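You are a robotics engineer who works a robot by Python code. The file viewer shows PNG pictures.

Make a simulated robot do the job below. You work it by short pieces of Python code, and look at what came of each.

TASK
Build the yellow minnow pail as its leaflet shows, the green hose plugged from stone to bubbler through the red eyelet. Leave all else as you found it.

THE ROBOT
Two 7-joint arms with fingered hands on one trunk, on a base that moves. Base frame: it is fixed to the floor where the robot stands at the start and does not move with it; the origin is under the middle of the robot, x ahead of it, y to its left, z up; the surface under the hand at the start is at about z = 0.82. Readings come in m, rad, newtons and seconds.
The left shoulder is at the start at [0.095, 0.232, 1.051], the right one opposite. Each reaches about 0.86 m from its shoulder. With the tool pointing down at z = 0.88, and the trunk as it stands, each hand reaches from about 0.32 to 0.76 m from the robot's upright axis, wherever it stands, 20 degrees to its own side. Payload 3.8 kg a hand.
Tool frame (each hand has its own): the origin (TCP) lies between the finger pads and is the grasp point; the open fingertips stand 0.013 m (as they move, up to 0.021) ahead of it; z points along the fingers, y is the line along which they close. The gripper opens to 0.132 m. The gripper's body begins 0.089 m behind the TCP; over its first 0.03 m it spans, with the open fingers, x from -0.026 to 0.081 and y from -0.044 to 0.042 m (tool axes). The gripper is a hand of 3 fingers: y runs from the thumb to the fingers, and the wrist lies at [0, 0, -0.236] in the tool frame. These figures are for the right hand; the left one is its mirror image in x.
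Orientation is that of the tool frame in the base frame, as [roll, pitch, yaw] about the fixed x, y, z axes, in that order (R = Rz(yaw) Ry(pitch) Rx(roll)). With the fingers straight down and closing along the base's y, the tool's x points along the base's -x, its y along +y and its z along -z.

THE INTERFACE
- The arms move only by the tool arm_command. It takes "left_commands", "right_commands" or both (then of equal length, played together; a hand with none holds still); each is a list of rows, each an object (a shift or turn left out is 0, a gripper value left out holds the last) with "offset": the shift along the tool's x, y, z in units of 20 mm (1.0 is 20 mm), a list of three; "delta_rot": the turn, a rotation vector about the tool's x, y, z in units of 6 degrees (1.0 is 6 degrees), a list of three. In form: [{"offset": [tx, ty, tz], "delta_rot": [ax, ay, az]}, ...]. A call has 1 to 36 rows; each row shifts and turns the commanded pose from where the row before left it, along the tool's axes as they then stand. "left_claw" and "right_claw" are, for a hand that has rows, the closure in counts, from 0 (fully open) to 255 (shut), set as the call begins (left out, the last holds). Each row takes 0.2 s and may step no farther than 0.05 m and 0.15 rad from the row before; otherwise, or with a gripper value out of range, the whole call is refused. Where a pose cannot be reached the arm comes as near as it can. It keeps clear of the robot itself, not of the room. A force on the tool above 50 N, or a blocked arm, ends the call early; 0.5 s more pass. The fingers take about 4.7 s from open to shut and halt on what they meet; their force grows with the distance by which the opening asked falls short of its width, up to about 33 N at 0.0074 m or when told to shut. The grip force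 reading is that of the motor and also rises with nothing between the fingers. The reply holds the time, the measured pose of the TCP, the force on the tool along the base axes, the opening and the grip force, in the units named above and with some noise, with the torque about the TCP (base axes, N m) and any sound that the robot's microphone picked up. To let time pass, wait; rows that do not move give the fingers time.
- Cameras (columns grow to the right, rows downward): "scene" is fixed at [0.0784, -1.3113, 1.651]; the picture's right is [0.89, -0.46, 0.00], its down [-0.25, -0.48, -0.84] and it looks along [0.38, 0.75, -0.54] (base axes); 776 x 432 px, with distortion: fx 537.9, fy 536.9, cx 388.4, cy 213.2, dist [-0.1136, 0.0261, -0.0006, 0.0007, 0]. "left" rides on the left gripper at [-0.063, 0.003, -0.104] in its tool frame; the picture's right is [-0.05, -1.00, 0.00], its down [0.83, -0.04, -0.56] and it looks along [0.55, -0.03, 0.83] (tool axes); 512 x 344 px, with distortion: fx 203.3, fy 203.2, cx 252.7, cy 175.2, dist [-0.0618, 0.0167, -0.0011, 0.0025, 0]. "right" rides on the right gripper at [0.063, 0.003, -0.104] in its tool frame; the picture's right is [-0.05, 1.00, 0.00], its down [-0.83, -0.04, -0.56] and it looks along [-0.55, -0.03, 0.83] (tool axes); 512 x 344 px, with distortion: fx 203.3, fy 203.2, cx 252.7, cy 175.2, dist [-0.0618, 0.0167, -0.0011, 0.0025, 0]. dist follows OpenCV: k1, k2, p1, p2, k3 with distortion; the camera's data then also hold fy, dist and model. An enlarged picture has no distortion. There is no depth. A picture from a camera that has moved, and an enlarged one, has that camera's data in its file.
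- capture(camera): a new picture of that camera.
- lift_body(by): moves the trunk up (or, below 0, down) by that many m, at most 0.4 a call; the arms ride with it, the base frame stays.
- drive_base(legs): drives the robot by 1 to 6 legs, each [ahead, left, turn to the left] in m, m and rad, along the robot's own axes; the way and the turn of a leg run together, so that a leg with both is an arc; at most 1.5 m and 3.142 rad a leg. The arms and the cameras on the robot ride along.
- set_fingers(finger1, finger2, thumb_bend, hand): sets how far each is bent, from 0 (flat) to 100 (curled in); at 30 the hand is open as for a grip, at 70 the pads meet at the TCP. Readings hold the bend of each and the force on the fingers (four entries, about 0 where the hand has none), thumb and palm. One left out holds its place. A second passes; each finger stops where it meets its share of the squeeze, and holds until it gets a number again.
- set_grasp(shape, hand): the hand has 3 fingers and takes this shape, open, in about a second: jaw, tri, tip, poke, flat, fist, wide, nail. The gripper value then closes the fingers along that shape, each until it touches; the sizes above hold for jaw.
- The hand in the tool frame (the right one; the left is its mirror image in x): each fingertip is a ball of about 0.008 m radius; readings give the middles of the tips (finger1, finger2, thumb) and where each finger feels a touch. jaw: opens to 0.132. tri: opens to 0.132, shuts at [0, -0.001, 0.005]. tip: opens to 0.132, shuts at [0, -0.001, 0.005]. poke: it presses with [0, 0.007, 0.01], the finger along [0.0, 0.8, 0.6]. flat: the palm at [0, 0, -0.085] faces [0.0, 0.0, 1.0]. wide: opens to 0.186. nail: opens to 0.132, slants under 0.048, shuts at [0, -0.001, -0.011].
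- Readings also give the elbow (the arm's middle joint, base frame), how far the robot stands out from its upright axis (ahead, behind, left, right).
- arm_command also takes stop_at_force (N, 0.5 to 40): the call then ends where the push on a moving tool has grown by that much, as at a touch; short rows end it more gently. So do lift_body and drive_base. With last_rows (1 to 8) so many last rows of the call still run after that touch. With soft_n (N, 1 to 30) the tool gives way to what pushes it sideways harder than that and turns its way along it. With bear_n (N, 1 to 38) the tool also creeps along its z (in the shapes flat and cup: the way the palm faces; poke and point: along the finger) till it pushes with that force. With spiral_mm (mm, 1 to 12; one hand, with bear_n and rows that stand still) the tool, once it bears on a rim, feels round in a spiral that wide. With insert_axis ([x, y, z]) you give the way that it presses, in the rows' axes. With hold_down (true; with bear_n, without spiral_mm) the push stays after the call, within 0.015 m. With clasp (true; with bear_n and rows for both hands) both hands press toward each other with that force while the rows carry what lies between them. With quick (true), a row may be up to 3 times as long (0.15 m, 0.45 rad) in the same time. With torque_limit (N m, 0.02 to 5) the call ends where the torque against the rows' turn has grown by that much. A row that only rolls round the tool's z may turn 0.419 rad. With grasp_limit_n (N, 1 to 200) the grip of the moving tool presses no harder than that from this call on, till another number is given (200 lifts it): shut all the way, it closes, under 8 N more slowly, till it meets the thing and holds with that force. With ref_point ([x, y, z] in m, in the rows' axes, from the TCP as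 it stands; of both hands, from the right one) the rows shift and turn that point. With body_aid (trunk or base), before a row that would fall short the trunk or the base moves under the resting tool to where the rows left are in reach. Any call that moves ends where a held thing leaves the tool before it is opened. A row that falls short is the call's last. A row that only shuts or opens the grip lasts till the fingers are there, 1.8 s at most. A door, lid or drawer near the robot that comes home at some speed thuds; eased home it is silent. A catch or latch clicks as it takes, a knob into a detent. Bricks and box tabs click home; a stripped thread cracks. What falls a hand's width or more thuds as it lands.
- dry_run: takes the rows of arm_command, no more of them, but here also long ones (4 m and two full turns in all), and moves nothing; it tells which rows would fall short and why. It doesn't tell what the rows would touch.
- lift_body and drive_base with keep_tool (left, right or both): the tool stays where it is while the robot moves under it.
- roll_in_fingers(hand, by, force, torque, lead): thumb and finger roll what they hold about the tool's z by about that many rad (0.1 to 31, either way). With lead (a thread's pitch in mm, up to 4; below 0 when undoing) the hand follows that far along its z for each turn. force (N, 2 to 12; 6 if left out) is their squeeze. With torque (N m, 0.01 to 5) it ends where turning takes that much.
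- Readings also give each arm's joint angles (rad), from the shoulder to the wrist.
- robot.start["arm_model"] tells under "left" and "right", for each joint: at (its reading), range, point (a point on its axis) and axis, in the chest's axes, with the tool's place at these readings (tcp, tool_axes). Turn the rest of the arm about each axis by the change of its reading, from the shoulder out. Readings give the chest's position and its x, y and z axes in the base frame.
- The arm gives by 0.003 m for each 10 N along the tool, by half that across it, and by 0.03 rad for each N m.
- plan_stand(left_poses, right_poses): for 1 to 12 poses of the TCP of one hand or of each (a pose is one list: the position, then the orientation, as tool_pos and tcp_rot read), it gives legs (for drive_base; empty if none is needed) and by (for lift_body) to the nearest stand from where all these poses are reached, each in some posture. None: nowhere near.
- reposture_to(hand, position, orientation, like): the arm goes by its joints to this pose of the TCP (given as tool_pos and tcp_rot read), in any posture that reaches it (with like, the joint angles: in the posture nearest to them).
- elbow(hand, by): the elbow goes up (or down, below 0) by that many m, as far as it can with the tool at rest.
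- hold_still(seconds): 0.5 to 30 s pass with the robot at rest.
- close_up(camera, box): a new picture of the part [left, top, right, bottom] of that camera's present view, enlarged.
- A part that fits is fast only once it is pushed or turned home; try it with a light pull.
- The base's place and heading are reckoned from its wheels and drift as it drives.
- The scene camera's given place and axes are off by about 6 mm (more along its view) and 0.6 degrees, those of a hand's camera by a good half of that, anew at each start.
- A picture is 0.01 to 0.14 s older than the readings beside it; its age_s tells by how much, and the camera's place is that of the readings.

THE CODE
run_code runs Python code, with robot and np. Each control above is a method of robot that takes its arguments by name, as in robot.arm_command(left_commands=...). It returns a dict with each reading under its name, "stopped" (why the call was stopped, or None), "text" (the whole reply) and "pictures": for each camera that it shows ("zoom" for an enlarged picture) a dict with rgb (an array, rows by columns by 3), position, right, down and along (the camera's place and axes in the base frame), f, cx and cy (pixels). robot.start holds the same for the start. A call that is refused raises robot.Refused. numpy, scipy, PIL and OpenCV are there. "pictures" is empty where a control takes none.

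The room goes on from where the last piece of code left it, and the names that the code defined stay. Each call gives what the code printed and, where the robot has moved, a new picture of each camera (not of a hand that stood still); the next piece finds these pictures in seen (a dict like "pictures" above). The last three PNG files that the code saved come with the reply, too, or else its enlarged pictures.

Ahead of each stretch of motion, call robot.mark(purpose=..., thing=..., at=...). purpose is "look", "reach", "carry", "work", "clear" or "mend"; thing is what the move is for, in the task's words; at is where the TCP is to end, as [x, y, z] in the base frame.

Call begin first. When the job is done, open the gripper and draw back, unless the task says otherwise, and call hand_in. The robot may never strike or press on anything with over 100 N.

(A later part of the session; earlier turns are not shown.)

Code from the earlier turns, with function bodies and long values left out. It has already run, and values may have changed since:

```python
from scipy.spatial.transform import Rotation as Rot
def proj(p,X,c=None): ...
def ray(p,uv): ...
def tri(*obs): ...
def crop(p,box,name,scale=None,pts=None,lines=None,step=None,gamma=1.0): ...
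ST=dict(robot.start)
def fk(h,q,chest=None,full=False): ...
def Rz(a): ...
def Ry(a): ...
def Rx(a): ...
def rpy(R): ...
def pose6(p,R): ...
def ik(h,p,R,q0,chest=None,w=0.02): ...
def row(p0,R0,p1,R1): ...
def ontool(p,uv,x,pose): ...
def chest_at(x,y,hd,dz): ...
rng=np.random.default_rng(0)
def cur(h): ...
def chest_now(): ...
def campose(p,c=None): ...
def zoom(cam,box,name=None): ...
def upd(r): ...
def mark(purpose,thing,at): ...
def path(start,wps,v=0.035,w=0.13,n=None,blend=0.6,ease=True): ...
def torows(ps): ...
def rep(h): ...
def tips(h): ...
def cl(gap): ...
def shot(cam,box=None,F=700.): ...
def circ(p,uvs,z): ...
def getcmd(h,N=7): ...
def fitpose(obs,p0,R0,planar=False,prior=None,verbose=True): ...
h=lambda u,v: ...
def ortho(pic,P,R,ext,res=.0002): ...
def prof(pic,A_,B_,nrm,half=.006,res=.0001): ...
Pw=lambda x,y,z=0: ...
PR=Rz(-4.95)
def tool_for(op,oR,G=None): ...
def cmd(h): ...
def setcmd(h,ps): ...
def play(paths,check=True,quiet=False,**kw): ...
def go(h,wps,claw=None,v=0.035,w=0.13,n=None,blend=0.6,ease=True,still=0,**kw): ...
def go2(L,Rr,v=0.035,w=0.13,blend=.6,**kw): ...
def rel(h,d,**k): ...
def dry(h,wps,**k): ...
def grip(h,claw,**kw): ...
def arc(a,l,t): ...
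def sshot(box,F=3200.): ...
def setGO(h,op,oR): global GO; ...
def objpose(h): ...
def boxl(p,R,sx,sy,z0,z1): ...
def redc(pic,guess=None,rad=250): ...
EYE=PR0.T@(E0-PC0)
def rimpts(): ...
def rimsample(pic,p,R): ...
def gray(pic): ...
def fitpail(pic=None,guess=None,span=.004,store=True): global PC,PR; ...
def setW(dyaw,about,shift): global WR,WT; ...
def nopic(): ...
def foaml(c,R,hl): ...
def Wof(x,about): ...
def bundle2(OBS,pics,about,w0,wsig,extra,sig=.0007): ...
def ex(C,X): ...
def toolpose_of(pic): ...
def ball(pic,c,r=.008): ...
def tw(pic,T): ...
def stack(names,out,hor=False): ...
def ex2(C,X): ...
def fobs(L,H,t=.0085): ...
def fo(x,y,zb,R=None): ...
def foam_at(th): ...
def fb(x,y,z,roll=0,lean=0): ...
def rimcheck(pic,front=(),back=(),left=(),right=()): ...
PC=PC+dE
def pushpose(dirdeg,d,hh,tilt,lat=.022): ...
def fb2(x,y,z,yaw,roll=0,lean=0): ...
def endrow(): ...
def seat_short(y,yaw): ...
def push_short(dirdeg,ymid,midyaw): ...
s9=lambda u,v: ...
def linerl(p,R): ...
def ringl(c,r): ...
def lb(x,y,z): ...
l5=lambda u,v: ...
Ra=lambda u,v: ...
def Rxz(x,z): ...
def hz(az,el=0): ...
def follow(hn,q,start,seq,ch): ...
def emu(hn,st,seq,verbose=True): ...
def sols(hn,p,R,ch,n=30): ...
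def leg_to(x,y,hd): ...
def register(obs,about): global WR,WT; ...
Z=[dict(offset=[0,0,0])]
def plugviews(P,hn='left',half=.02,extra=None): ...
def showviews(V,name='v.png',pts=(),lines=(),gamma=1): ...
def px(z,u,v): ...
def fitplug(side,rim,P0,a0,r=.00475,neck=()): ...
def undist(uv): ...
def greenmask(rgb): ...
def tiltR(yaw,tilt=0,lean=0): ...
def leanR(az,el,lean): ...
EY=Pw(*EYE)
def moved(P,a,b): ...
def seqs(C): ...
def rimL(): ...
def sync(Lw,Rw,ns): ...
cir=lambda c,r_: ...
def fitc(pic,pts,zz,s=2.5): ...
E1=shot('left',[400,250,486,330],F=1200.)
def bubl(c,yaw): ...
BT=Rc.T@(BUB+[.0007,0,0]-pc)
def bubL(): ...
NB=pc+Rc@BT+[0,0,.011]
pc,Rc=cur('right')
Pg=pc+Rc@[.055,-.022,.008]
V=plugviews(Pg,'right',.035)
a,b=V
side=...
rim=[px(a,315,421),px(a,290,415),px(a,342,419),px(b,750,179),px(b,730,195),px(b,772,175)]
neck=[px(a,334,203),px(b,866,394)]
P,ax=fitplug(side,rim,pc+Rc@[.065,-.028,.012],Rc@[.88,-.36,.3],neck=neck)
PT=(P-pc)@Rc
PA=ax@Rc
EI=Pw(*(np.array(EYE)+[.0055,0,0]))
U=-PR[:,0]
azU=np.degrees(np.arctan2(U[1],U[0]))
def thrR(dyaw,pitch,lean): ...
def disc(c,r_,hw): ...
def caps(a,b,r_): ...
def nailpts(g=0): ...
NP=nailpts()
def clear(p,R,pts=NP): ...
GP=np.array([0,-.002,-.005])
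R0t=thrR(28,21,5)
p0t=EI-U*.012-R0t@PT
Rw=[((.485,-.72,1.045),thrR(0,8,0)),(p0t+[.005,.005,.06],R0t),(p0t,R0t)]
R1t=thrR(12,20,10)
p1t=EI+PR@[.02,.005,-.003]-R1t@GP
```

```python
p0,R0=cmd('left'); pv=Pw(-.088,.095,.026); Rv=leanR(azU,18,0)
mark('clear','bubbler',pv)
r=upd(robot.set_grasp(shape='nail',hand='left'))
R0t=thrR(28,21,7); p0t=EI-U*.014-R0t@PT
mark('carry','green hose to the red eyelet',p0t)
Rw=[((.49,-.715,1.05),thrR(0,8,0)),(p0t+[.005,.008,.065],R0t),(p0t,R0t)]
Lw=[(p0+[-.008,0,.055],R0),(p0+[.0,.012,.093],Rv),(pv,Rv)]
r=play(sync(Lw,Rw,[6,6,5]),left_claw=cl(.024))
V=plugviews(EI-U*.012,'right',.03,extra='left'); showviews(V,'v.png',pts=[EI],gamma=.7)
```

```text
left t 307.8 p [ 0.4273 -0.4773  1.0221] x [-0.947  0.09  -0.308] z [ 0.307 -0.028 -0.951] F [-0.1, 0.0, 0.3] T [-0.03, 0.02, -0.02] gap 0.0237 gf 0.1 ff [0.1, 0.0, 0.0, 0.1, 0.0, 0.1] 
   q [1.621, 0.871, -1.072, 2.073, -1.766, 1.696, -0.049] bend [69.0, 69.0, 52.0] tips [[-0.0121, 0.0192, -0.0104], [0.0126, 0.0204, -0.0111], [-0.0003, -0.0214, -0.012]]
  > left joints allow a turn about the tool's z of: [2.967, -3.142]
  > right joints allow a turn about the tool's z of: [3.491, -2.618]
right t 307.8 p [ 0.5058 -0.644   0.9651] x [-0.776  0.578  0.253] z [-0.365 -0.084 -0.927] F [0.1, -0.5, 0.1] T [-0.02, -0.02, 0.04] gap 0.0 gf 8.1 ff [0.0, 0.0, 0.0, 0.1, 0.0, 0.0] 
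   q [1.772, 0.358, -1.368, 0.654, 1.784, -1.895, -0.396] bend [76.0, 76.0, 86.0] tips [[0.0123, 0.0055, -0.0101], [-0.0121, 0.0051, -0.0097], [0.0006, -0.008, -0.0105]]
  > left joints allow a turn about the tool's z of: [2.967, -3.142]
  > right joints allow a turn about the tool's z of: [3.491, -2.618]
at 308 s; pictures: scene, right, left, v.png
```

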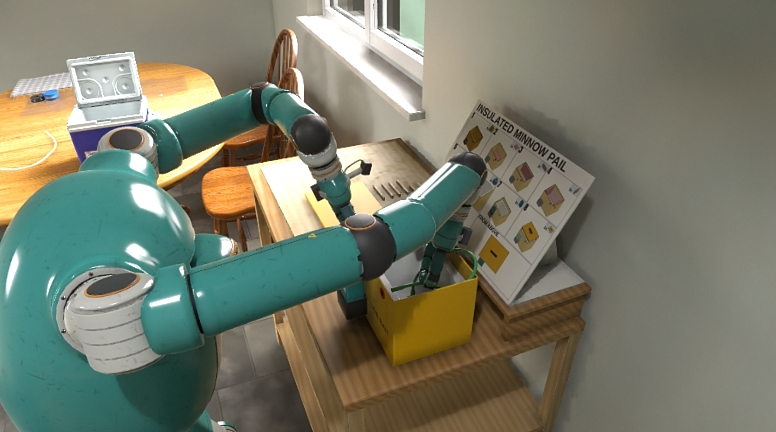

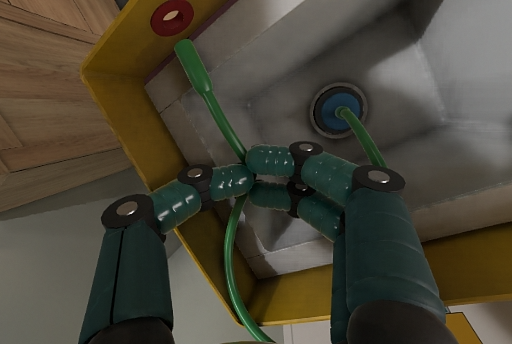

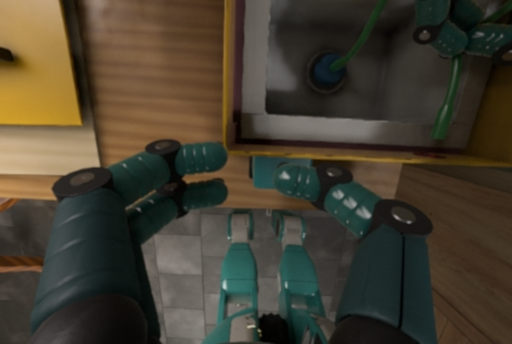

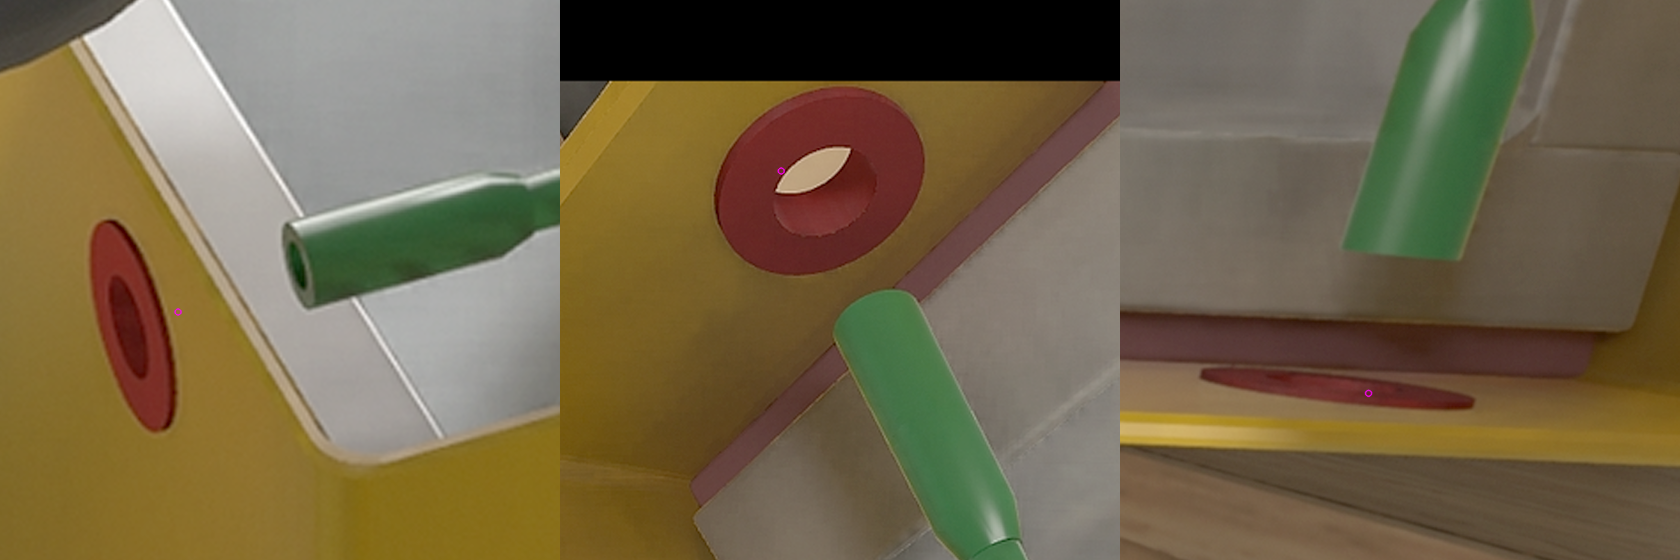

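```python
a,b,c=V
def offs(z,P,u,v): return proj(z,P)-px(z,u,v)[1]
oa,ob,oc=offs(a,EY,129,326),offs(b,EI,825,191),offs(c,EI,1333,384)
A=lambda u,v:(a,px(a,u,v)[1]+oa); B=lambda u,v:(b,px(b,u,v)[1]+ob); Cc=lambda u,v:(c,px(c,u,v)[1]+oc)
side=[A(310,214),A(390,194),A(470,174),A(330,302),A(410,281),A(490,260),B(840,352),B(893,440),B(935,520),B(925,317),B(968,403),B(1010,487),Cc(1350,228),Cc(1377,140),Cc(1404,55),Cc(1468,238),Cc(1498,150),Cc(1528,65)]
rim=[A(290,222),A(283,245),A(290,283),A(307,307),B(836,325),B(862,298),B(895,290),B(912,295),Cc(1370,253),Cc(1405,257),Cc(1440,260)]
P,ax=fitplug(side,rim,EI-U*.014,U)
print('tip rel',((P-EI)@PR).round(4),'axis',(ax@PR).round(3))
for o in [(A(299,264),Cc(1402,253)),(A(299,264),B(877,322)),(B(877,322),Cc(1402,253))]:
    Q,e=tri(*o); print(((Q-EI)@PR).round(4),e)
```

```text
tip [ 0.4324 -0.6346  0.9782] axis [-0.987  0.16   0.012] res [ 0.05  0.35  0.65 -0.02 -0.4  -0.78  0.66 -0.2  -0.41 -0.54 -0.37 -0.2  -0.56 -0.33 -0.18  0.17  0.05  0.   -0.23  1.62  1.94  0.18 -0.03 -0.76 -0.86 -0.68
 -0.9   0.66 -0.19]
tip rel [ 0.0141 -0.0002  0.0025] axis [-0.998  0.069  0.012]
[ 0.0141 -0.0006  0.0027] [0.0003, 0.0003]
[ 0.0141 -0.0007  0.0025] [0.0004, 0.0004]
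[ 0.0144 -0.0009  0.0024] [0.0, 0.0]
at 308 s; pictures: none, as the robot has not moved
```

```python
p0,R0=cmd('right')
mark('work','green hose through the red eyelet',p1t)
r=go('right',[(p0+PR@[-.0105,.0007,-.0025],None)],n=4,still=1)
V=plugviews(EI-U*.006,'right',.022,extra='left'); showviews(V,'v.png',gamma=.7)
```

```text
right t 309.1 p [ 0.4959 -0.6419  0.9623] x [-0.776  0.578  0.253] z [-0.365 -0.084 -0.927] F [-0.8, 0.4, -0.2] T [0.0, 0.0, -0.06] gap 0.0 gf 8.1 ff [0.1, 0.0, 0.0, 0.1, 0.0, 0.0] 
   q [1.765, 0.408, -1.395, 0.773, 1.827, -1.866, -0.33] bend [76.0, 76.0, 86.0] tips [[0.0123, 0.0055, -0.0101], [-0.0121, 0.0051, -0.0097], [0.0006, -0.008, -0.0105]]
  > right joints allow a turn about the tool's z of: [3.316, -2.618]
at 309 s; pictures: scene, right, v.png
```

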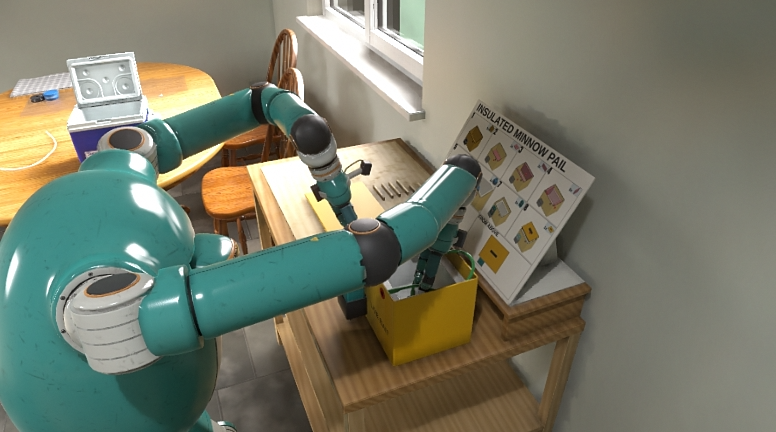

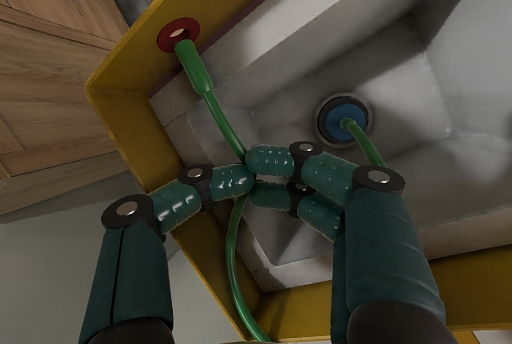

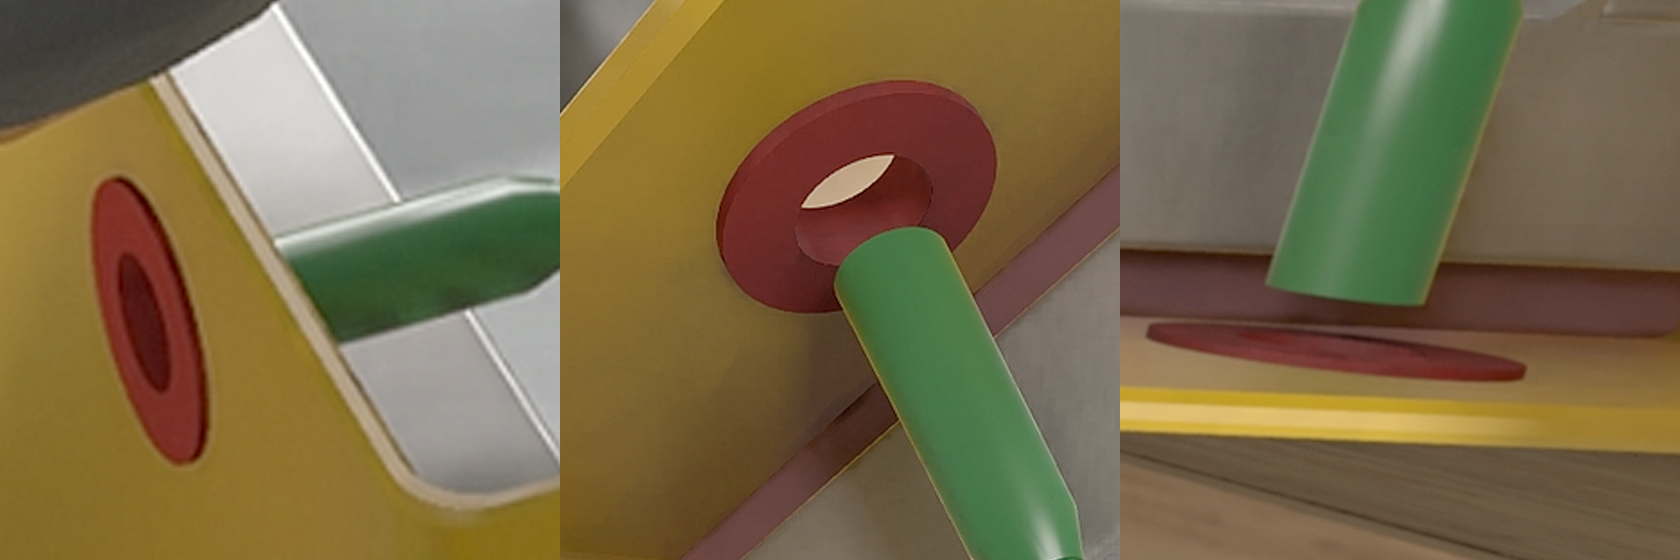

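```python
a,b,c=V; ob,oc=offs(b,EI,863,209),offs(c,EI,1337,347)
Q,e=tri(B(891,269),Cc(1346,294)); q=(Q-EI)@PR; print(q.round(4),e)
if np.hypot(q[1],q[2])<.0012:
    p0,R0=cmd('right'); cor=PR@[0,-q[1]*.7,-q[2]*.7]
    r=go('right',[(p0+cor+U*.003,None),(p0+cor+U*.016,None)],v=.003,ease=False,blend=0)
    V=plugviews(EI-U*.002,'right',.03,extra='left'); showviews(V,'v.png',gamma=.7)
```

```text
[ 0.004  -0.0009 -0.0012] [0.0002, 0.0002]
at 309 s; pictures: none, as the robot has not moved
```

```python
p0,R0=cmd('right'); cor=PR@[0,.0010,.0012]
r=go('right',[(p0+cor+U*.0015,None),(p0+cor+U*.016,None)],v=.0024,ease=False,blend=0)
V=plugviews(EI-U*.002,'right',.03,extra='left'); showviews(V,'v.png',gamma=.7)
```

```text
right t 310.8 p [ 0.479  -0.6395  0.963 ] x [-0.776  0.578  0.253] z [-0.365 -0.084 -0.927] F [-0.1, -0.2, -0.6] T [-0.01, 0.0, 0.01] gap 0.0 gf 7.9 ff [0.1, 0.0, 0.1, 0.1, 0.0, 0.0] 
   q [1.749, 0.466, -1.377, 0.922, 1.84, -1.852, -0.239] bend [76.0, 76.0, 86.0] tips [[0.0123, 0.0055, -0.0101], [-0.0121, 0.0051, -0.0097], [0.0006, -0.008, -0.0105]]
  > right joints allow a turn about the tool's z of: [3.316, -2.793]
at 311 s; pictures: scene, right, v.png
```

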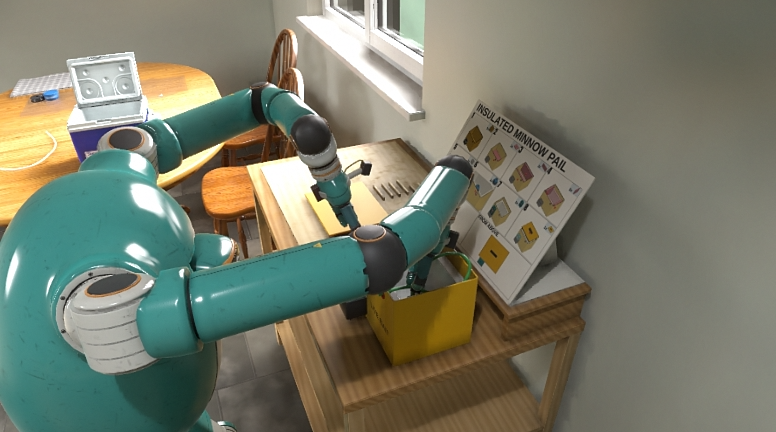

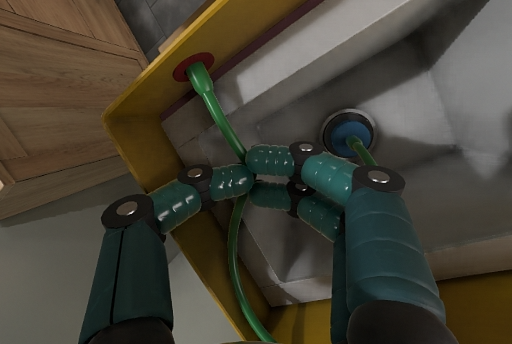

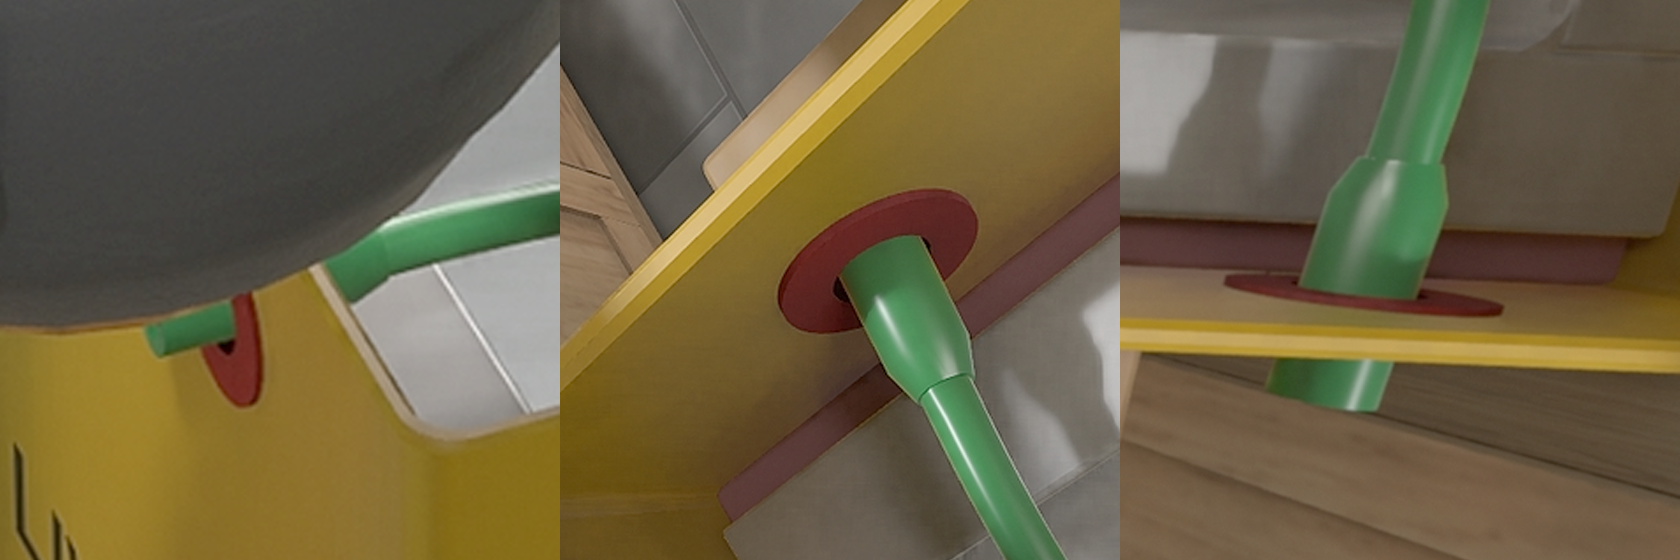

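```python
p0,R0=cmd('right'); g0=p0+R0@GP; print(((g0-EI)@PR).round(4))
R1t=thrR(14,20,10); g1=g0+PR@[-.039,.006,.002]; p1t=g1-R1t@GP; print(((g1-EI)@PR).round(4),clear(p1t,R1t))
r=go('right',[(p0+U*.02,R0),(p1t,R1t)],v=.005,w=.05,ease=False,stop_at_force=2)
V=plugviews(EY+U*.015,'right',.05,extra='left'); showviews(V,'v.png',gamma=.7)
```

```text
[ 0.0609 -0.0017 -0.0068]
[ 0.0219  0.0043 -0.0048] [6.6, 15.9, 6.6]
right t 313.0 p [ 0.4394 -0.6299  0.9654] x [-0.882  0.377  0.283] z [-0.354 -0.134 -0.925] F [1.0, -0.4, 0.0] T [0.01, 0.0, 0.0] gap 0.0 gf 8.3 ff [0.0, 0.1, 0.0, 0.0, 0.0, 0.1] 
   q [1.738, 0.541, -1.368, 1.192, 1.854, -1.836, -0.278] bend [76.0, 76.0, 86.0] tips [[0.0123, 0.0055, -0.0101], [-0.0121, 0.0051, -0.0097], [0.0006, -0.008, -0.0105]]
  > right joints allow a turn about the tool's z of: [3.665, -2.618]
at 313 s; pictures: scene, right, v.png
```

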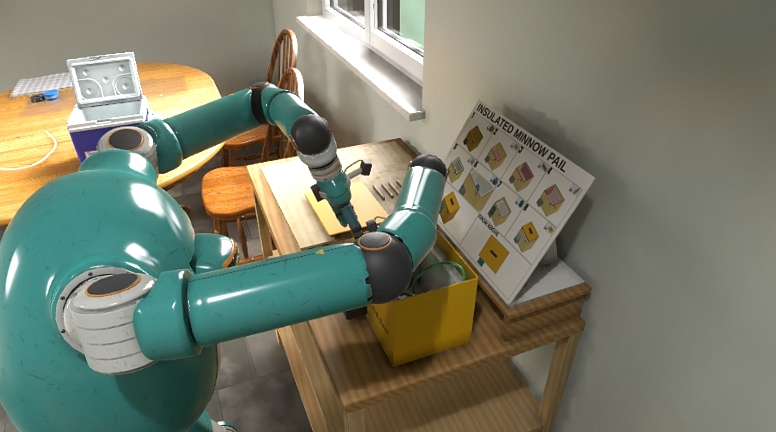

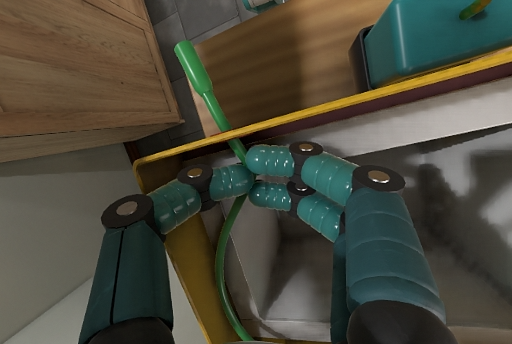

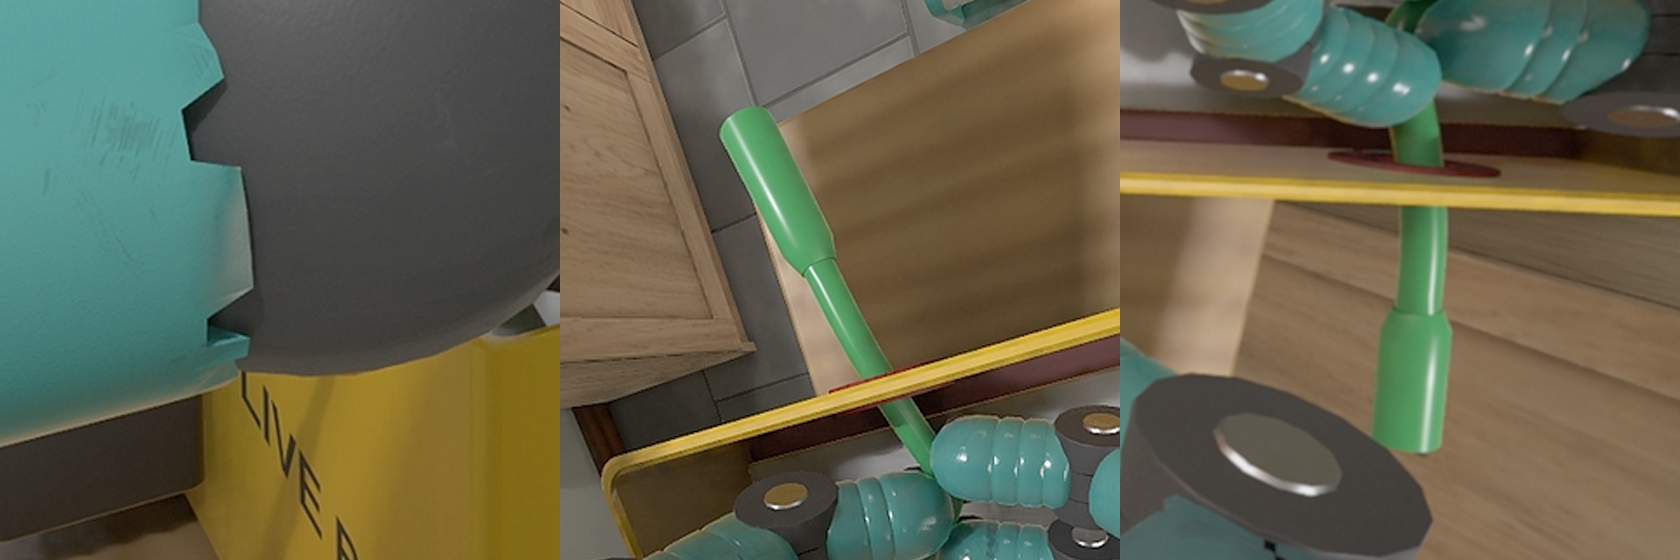

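```python
mark('clear','green hose',Pw(.0,-.2,.06))
r=upd(robot.arm_command(right_commands=Z*2,right_claw=cl(.013))); rep('right')
V=plugviews(EY+U*.005,'right',.06,extra='left'); showviews(V,'v.png',gamma=.7)
```

```text
right t 314.2 p [ 0.4396 -0.63    0.9655] x [-0.881  0.379  0.283] z [-0.355 -0.135 -0.925] F [0.3, -0.4, -0.3] T [0.01, -0.01, 0.0] gap 0.0136 gf 0.1 ff [0.0, 0.0, 0.0, 0.0, 0.0, 0.1] 
   q [1.738, 0.541, -1.367, 1.19, 1.854, -1.838, -0.278] bend [71.0, 72.0, 55.0] tips [[0.0117, 0.0148, -0.0105], [-0.0117, 0.0141, -0.0107], [-0.0001, -0.0164, -0.0116]]
  > right joints allow a turn about the tool's z of: [3.665, -2.618]
at 314 s; pictures: scene, right, v.png
```

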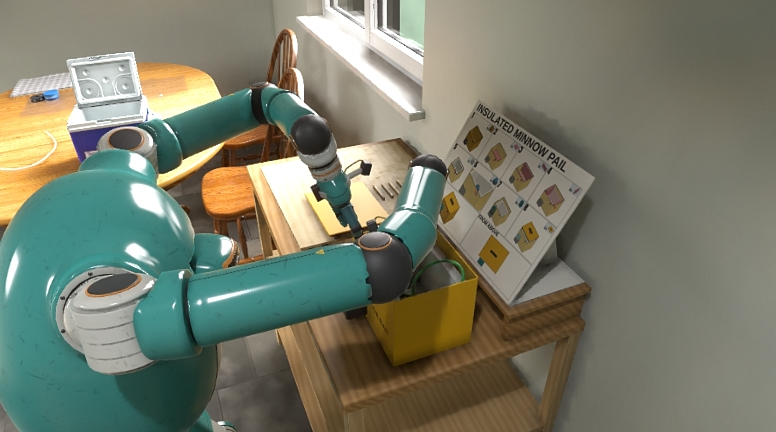

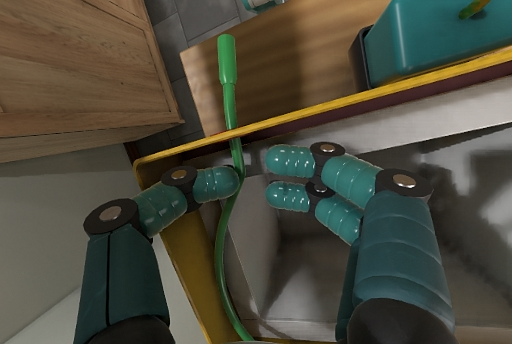

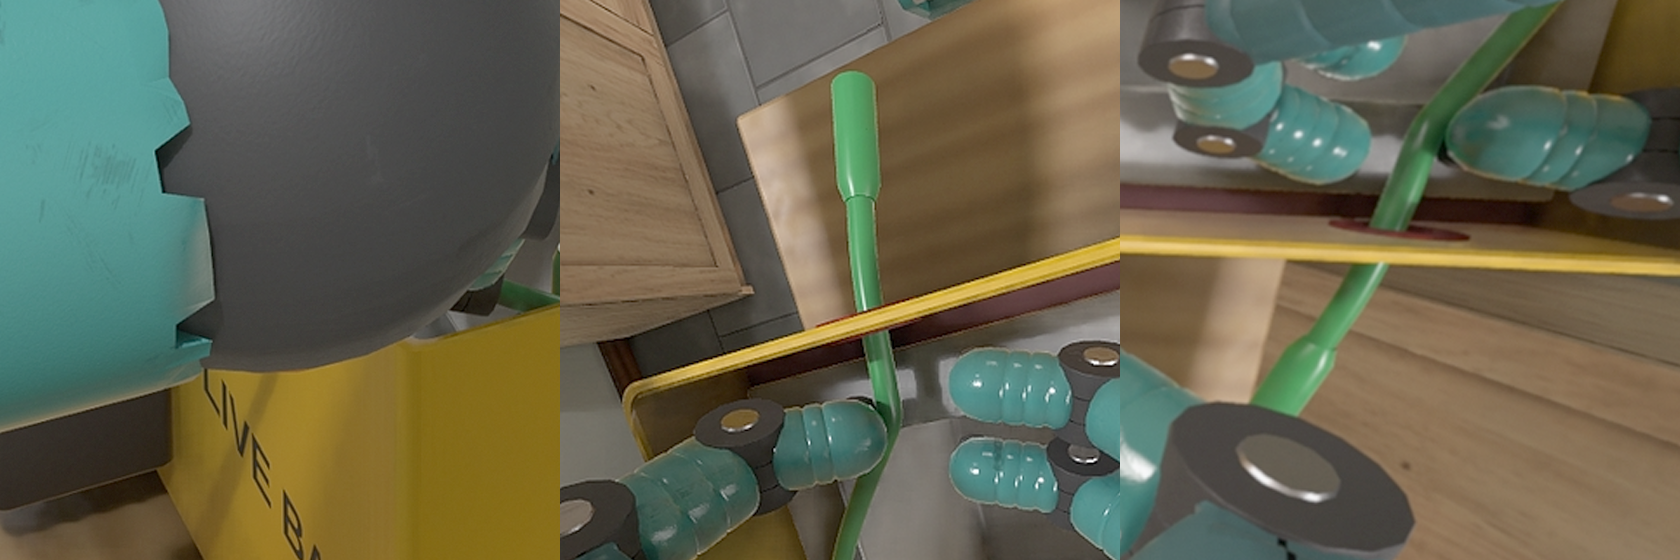

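```python
p0,R0=cmd('right'); NP2=nailpts(.008)
w1=p0+PR@[.002,-.006,.007]; w2=p0+PR@[.008,-.024,.035]; w3=p0+PR@[.01,-.045,.07]
print(clear(p0,R0,NP2),clear(w1,R0,NP2),clear((w1+w2)/2,R0,NP2),clear(w2,R0,NP2))
r=go('right',[(w1,R0),(w2,R0),(w3,thrR(5,10,3))],v=.012,blend=.3)
V=plugviews(EY+U*.015,'right',.05,extra='left'); showviews(V,'v.png',gamma=.7)
```

```text
[4.8, 10.7, 4.6] [6.8, 4.7, 11.6] [13.4, 16.3, 25.6] [40.1, 34.4, 41.9]
right t 316.8 p [ 0.4452 -0.675   1.0344] x [-0.968  0.185  0.17 ] z [-0.179 -0.034 -0.983] F [0.2, 1.1, 0.3] T [0.05, -0.02, -0.01] gap 0.0136 gf 0.1 ff [0.0, 0.0, 0.1, 0.0, 0.0, 0.0] 
   q [1.855, 0.829, -1.388, 1.461, 1.922, -1.703, -0.457] bend [71.0, 72.0, 55.0] tips [[0.0117, 0.0148, -0.0105], [-0.0117, 0.0141, -0.0107], [-0.0001, -0.0164, -0.0116]]
  > right joints allow a turn about the tool's z of: [4.014, -2.618]
at 317 s; pictures: scene, right, v.png
```

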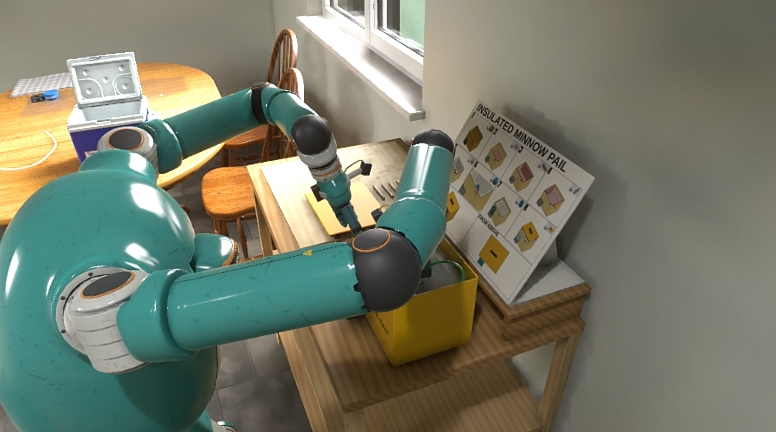

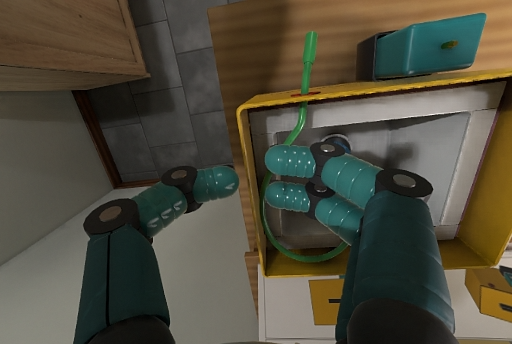

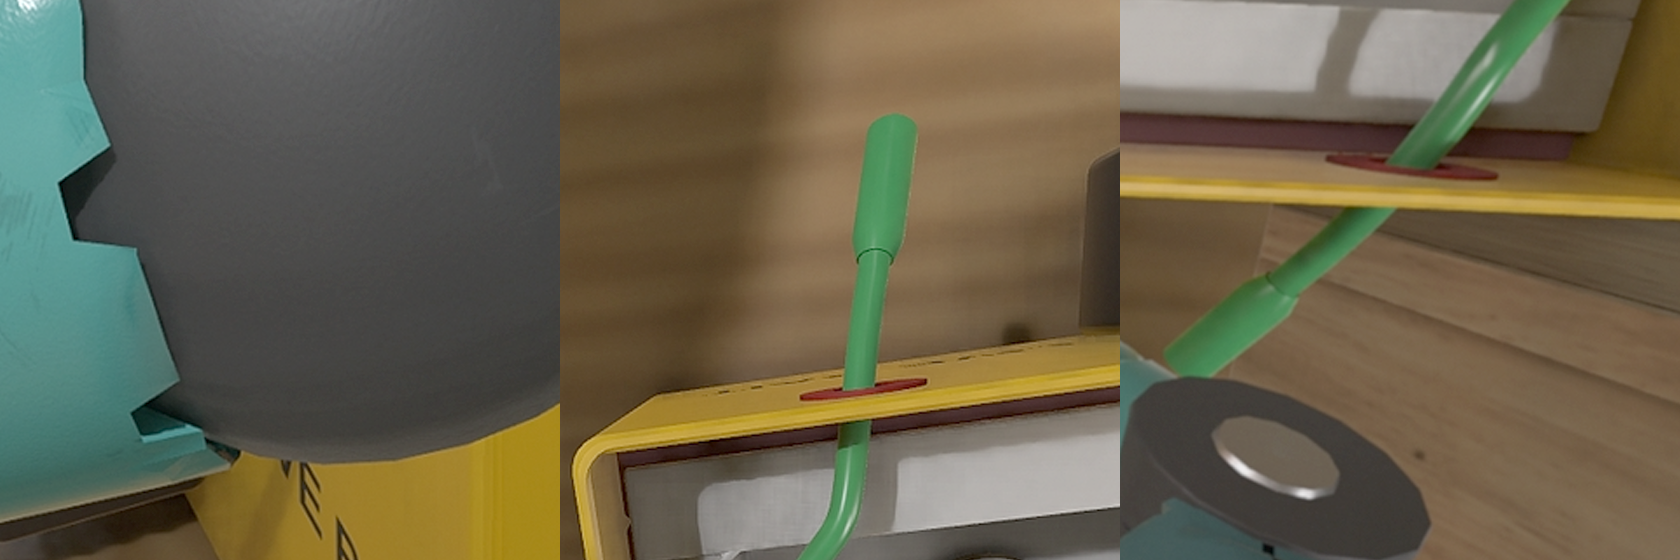

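```python
a,b,c=V; ob,oc=offs(b,EY,864,388),offs(c,EI,1412,164)
N_,e1=tri(B(875,257),Cc(1281,284)); T_,e2=tri(B(893,130),Cc(1184,368)); print(((N_-EY)@PR).round(4),e1,((T_-EY)@PR).round(4),e2,np.linalg.norm(T_-N_))
side=[B(866,140),B(859,190),B(853,238),B(917,140),B(911,190),B(904,240),Cc(1170,348),Cc(1210,312),Cc(1248,279),Cc(1215,373),Cc(1250,343),Cc(1285,313)]
rim=[B(893,114),B(875,121),B(912,121),Cc(1165,358)]
P,ax=fitplug(side,rim,T_,(T_-N_)/np.linalg.norm(T_-N_),neck=[B(875,257),Cc(1281,284)])
print(((P-EY)@PR).round(4),'az',np.degrees(np.arctan2(ax[1],ax[0])),'droop',np.degrees(np.arcsin(-ax[2])))
def clearO(p,R,pts):
    Q=(pts@R.T+p-PC)@PR; low=Q[:,2]<0.001
    return round(float((-.088-Q[low,0]).min())*1e3,1)
azp,elp=np.degrees(np.arctan2(ax[1],ax[0])),np.degrees(np.arcsin(-ax[2]))
for az in [azp,azp+8,azp+15]:
  for lean in [0,15]:
    R=leanR(az,elp,lean); p=P-ax*.021-R@[0,0,-.0065]; print(round(az),lean,clearO(p,R,nailpts(.012)),'cam',(((p+R@[-.081,0,-.095])-PC)@PR).round(3))
```

```text
[-0.0214  0.0047 -0.0146] [0.0008, 0.0008] [-0.0435  0.0106 -0.0263] [0.0005, 0.0005] 0.025641570943853127
tip [ 0.3706 -0.6182  0.949 ] axis [-0.837  0.285 -0.467] res [-0.14  0.06  0.11  0.18  0.13 -0.1  -0.15 -0.16 -0.32 -0.4  -0.48 -0.55  0.03 -0.13 -0.07 -0.77  0.98 -0.07 -0.08  0.19 -0.13  0.05]
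[-0.0434  0.0104 -0.0267] az 161.22263654596443 droop 27.82373869581894
161 0 -1.5 cam [-0.085 -0.061  0.078]
161 15 -6.6 cam [-0.079 -0.039  0.076]
169 0 3.7 cam [-0.085 -0.057  0.078]
169 15 -1.2 cam [-0.081 -0.034  0.076]
176 0 8.3 cam [-0.084 -0.053  0.078]
176 15 3.6 cam [-0.084 -0.03   0.076]
at 317 s; pictures: none, as the robot has not moved
```

```python
Rg=leanR(172,28,0); pg=P-ax*.020-Rg@[0,0,-.007]; print(pg,clearO(pg,Rg,nailpts(.012)))
ph=pg-Rg[:,2]*.025
Rpark=leanR(185,20,0)
Rw=[((.43,-.81,1.04),leanR(178,3,0)),((.35,-.90,.98),leanR(182,12,0)),((.29,-.93,.92),Rpark)]
Lw=[(Pw(-.12,.06,.026),Rv),(ph-Rg[:,2]*.03+[0,.02,0],Rg),(ph,Rg)]
mark('reach','green hose plug',pg)
r=play(sync(Lw,Rw,[5,4,3]),right_claw=0)
V=plugviews(P-ax*.02,'left',.035); showviews(V,'v.png',pts=[P,P-ax*.026,EY],gamma=.7)
```

```text
[ 0.3906 -0.6244  0.9522] 6.3
left t 320.1 p [ 0.3773 -0.6222  0.9733] x [-0.875  0.125 -0.467] z [ 0.462 -0.068 -0.884] F [1.3, -0.6, -0.1] T [0.0, 0.0, 0.0] gap 0.0237 gf 0.0 ff [0.1, 0.1, 0.0, 0.0, 0.0, 0.0] 
   q [1.772, 0.426, -1.328, 1.974, -2.019, 1.655, 0.293] bend [69.0, 69.0, 52.0] tips [[-0.0121, 0.0192, -0.0104], [0.0126, 0.0204, -0.0111], [-0.0003, -0.0214, -0.012]]
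  > left joints allow a turn about the tool's z of: [3.491, -2.967]
  > right joints allow a turn about the tool's z of: [3.84, -2.094]
right t 320.1 p [ 0.2902 -0.9296  0.9193] x [-0.937 -0.084 -0.338] z [ 0.336  0.035 -0.941] F [0.5, 0.3, 0.0] T [-0.01, 0.0, 0.03] gap 0.132 gf 0.0 ff [0.0, 0.1, 0.0, 0.0, 0.1, 0.0] 
   q [1.339, 1.991, -1.518, 2.393, 1.342, -0.801, -0.923] bend [30.0, 30.0, 28.0] tips [[0.0119, 0.0737, 0.0034], [-0.0127, 0.0746, 0.0051], [-0.0001, -0.0747, 0.0052]]
  > left joints allow a turn about the tool's z of: [3.491, -2.967]
  > right joints allow a turn about the tool's z of: [3.84, -2.094]
at 320 s; pictures: scene, right, left, v.png
```

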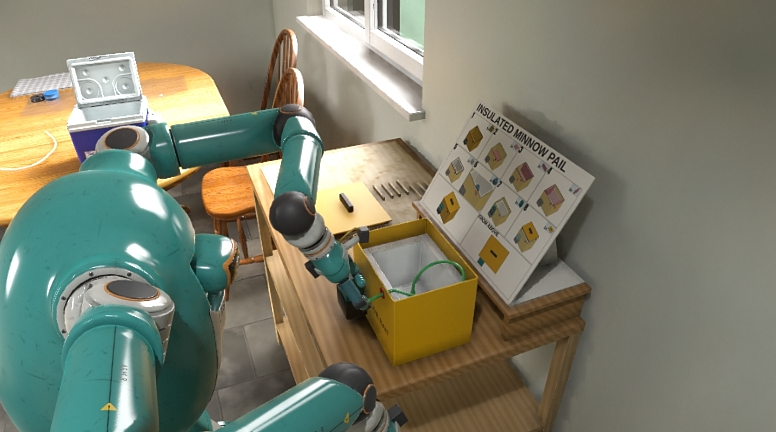

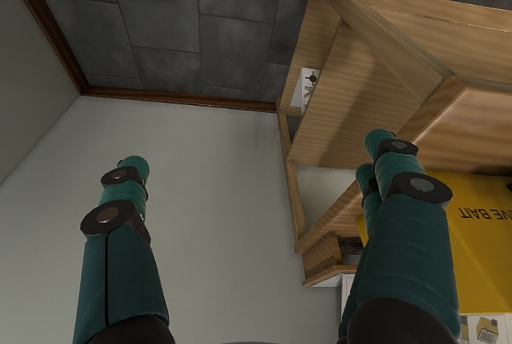

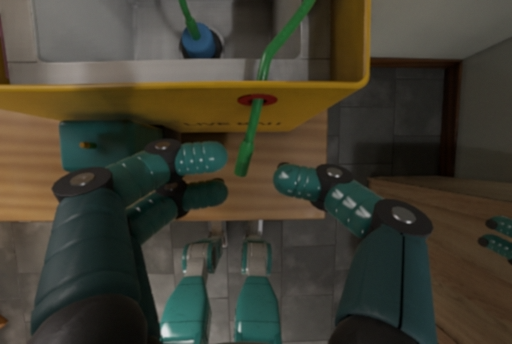

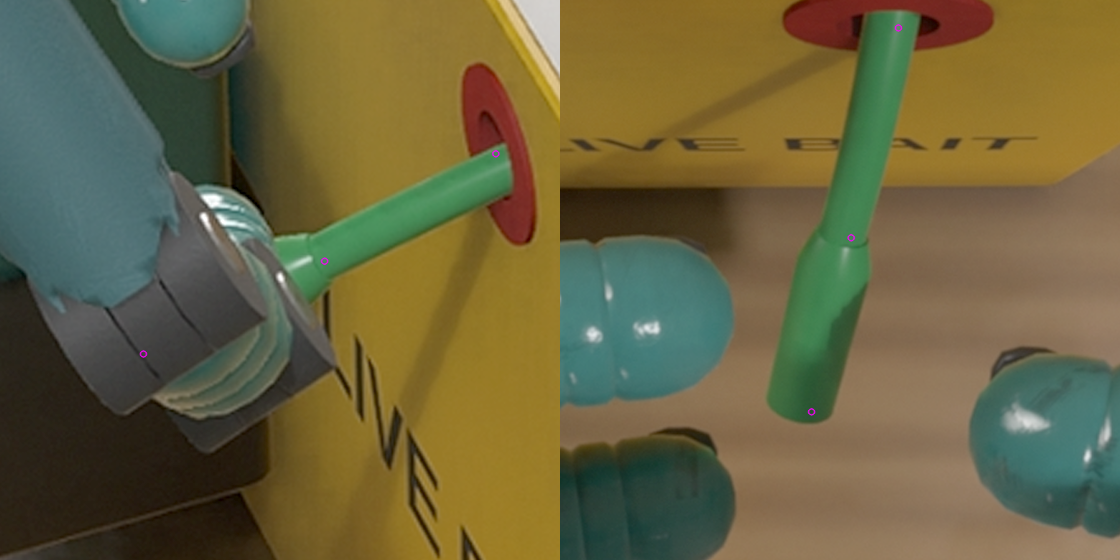

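```python
V=plugviews(P-ax*.02+[0,0,.008],'left',.04); a,b=V
pc,Rc=cur('left'); T=[pc+Rc@np.array(t) for t in ST['left_fingertips']]
def balls(z): 
    o,_=campose(z); out=[]
    for t in T:
        d=(t-o)/np.linalg.norm(t-o); u=np.cross(d,[0.1,.2,1]); u/=np.linalg.norm(u); v=np.cross(d,u); th=np.linspace(0,2*np.pi,40); out.append(t+.008*(np.outer(np.cos(th),u)+np.outer(np.sin(th),v)))
    return out
showviews([a],'v1.png',pts=[P,P-ax*.026,EY],lines=balls(a),gamma=.7); showviews([b],'v2.png',pts=[P,P-ax*.026,EY],lines=balls(b),gamma=.7); stack(['v1.png','v2.png'],'v.png',True)
```

```text
at 320 s; pictures: v.png
```

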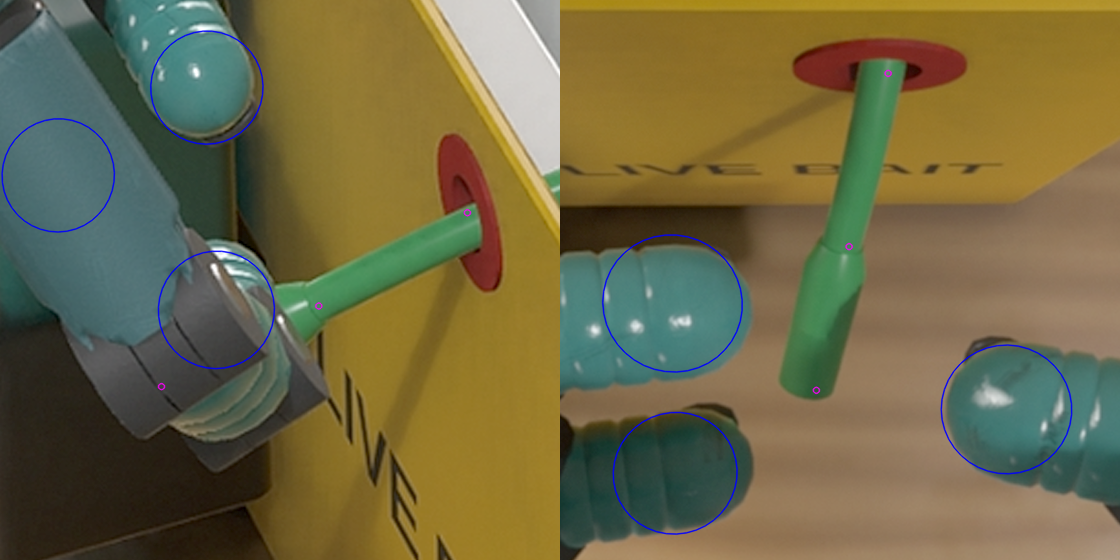

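```python
Nk,e=tri(px(a,321,314),px(b,832,241)); nt=(Nk-pc)@Rc; print('neck in tool',nt,e)
o,d=ray(*px(b,796,376)); ts=np.linspace(.1,.2,1001); Pp=o+ts[:,None]*d; i=np.argmin(abs(np.linalg.norm(Pp-Nk,axis=1)-.026)+.02*np.linalg.norm(Pp-P,axis=1)); tt=(Pp[i]-pc)@Rc; print('tip in tool',tt, (Nk+ax*.026-pc)@Rc)
gp=nt+(ax@Rc)*.006; print(gp)
p0,R0=cmd('left'); print(p0-pc)
tg=p0+R0@[gp[0],gp[1],gp[2]+.007]+.5*(pc-p0); print(tg,pg,clearO(tg,R0,nailpts(.012)))
r=go('left',[(tg,None)],v=.006,stop_at_force=2.5,still=1)
V=plugviews(P-ax*.02+[0,0,.004],'left',.035); a,b=V
pc,Rc=cur('left'); T=tips('left')
showviews([a],'v1.png',lines=balls(a),gamma=.7); showviews([b],'v2.png',pts=[pc+Rc@[.02,0,-.007],pc+Rc@[-.006,0,-.007]],lines=balls(b),gamma=.7); stack(['v1.png','v2.png'],'v.png',True)
```

```text
neck in tool [-0.0069  0.0013  0.022 ] [0.0001, 0.0001]
tip in tool [0.0185 0.0066 0.0233] [0.0187 0.0055 0.0222]
[-0.001   0.0023  0.0221]
[ 0.0017 -0.0005  0.0009]
[ 0.3928 -0.6222  0.9486] [ 0.3906 -0.6244  0.9522] 4.2
left t 321.8 p [ 0.3933 -0.622   0.9491] x [-0.874  0.125 -0.47 ] z [ 0.465 -0.068 -0.883] F [0.7, 0.2, 0.6] T [-0.04, -0.01, 0.01] gap 0.0237 gf 0.0 ff [0.0, 0.0, 0.0, 0.0, 0.0, 0.0] 
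   q [1.73, 0.428, -1.372, 1.934, -2.077, 1.602, 0.262] bend [69.0, 69.0, 52.0] tips [[-0.0121, 0.0192, -0.0104], [0.0126, 0.0204, -0.0111], [-0.0003, -0.0214, -0.012]]
  > left joints allow a turn about the tool's z of: [3.491, -2.967]
at 322 s; pictures: scene, left, v.png
```

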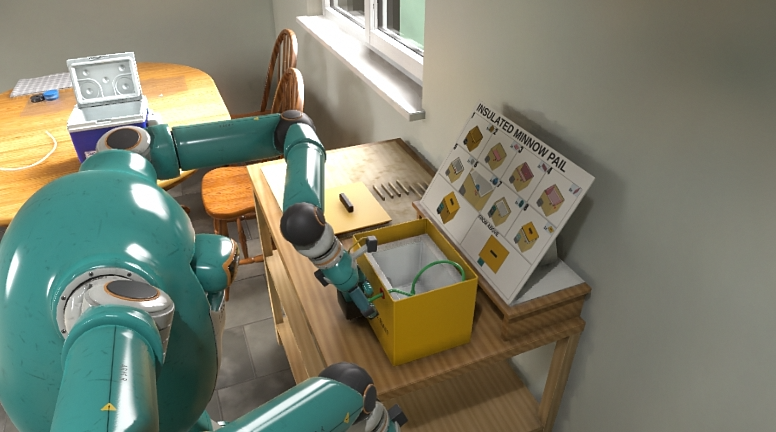

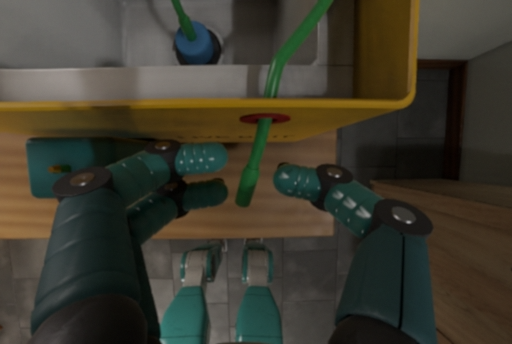

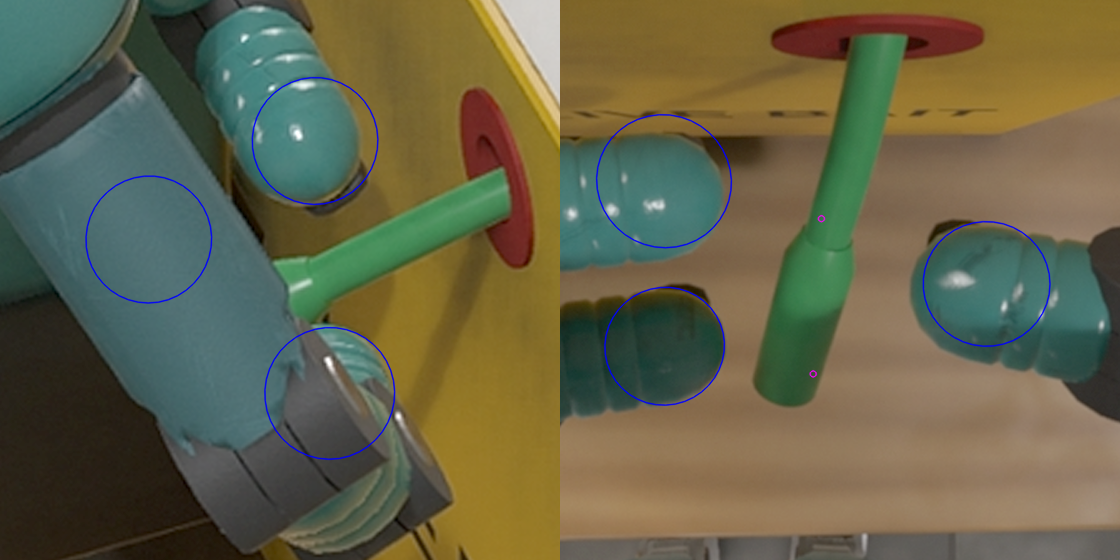

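```python
Nk,e=tri(px(a,326,282),px(b,834,230)); nt=(Nk-pc)@Rc; print('neck in tool',nt,e)
o,d1=ray(*px(b,772,310)); o,d2=ray(*px(b,840,326)); ang=np.arccos(d1@d2); D=.00475/np.sin(ang/2); Q=o+D*(d1+d2)/np.linalg.norm(d1+d2); print('by width',(Q-pc)@Rc)
z=zoom('left',[205,140,301,212]); crop(z,[0,0,512,344],'b.png',scale=2.4,gamma=.7)
```

```text
neck in tool [-0.0053 -0.0017 -0.0088] [0.0, 0.0]
by width [ 0.0084  0.0014 -0.0092]
b.png origin 0 0 scale 2.4
at 322 s; pictures: b.png
```

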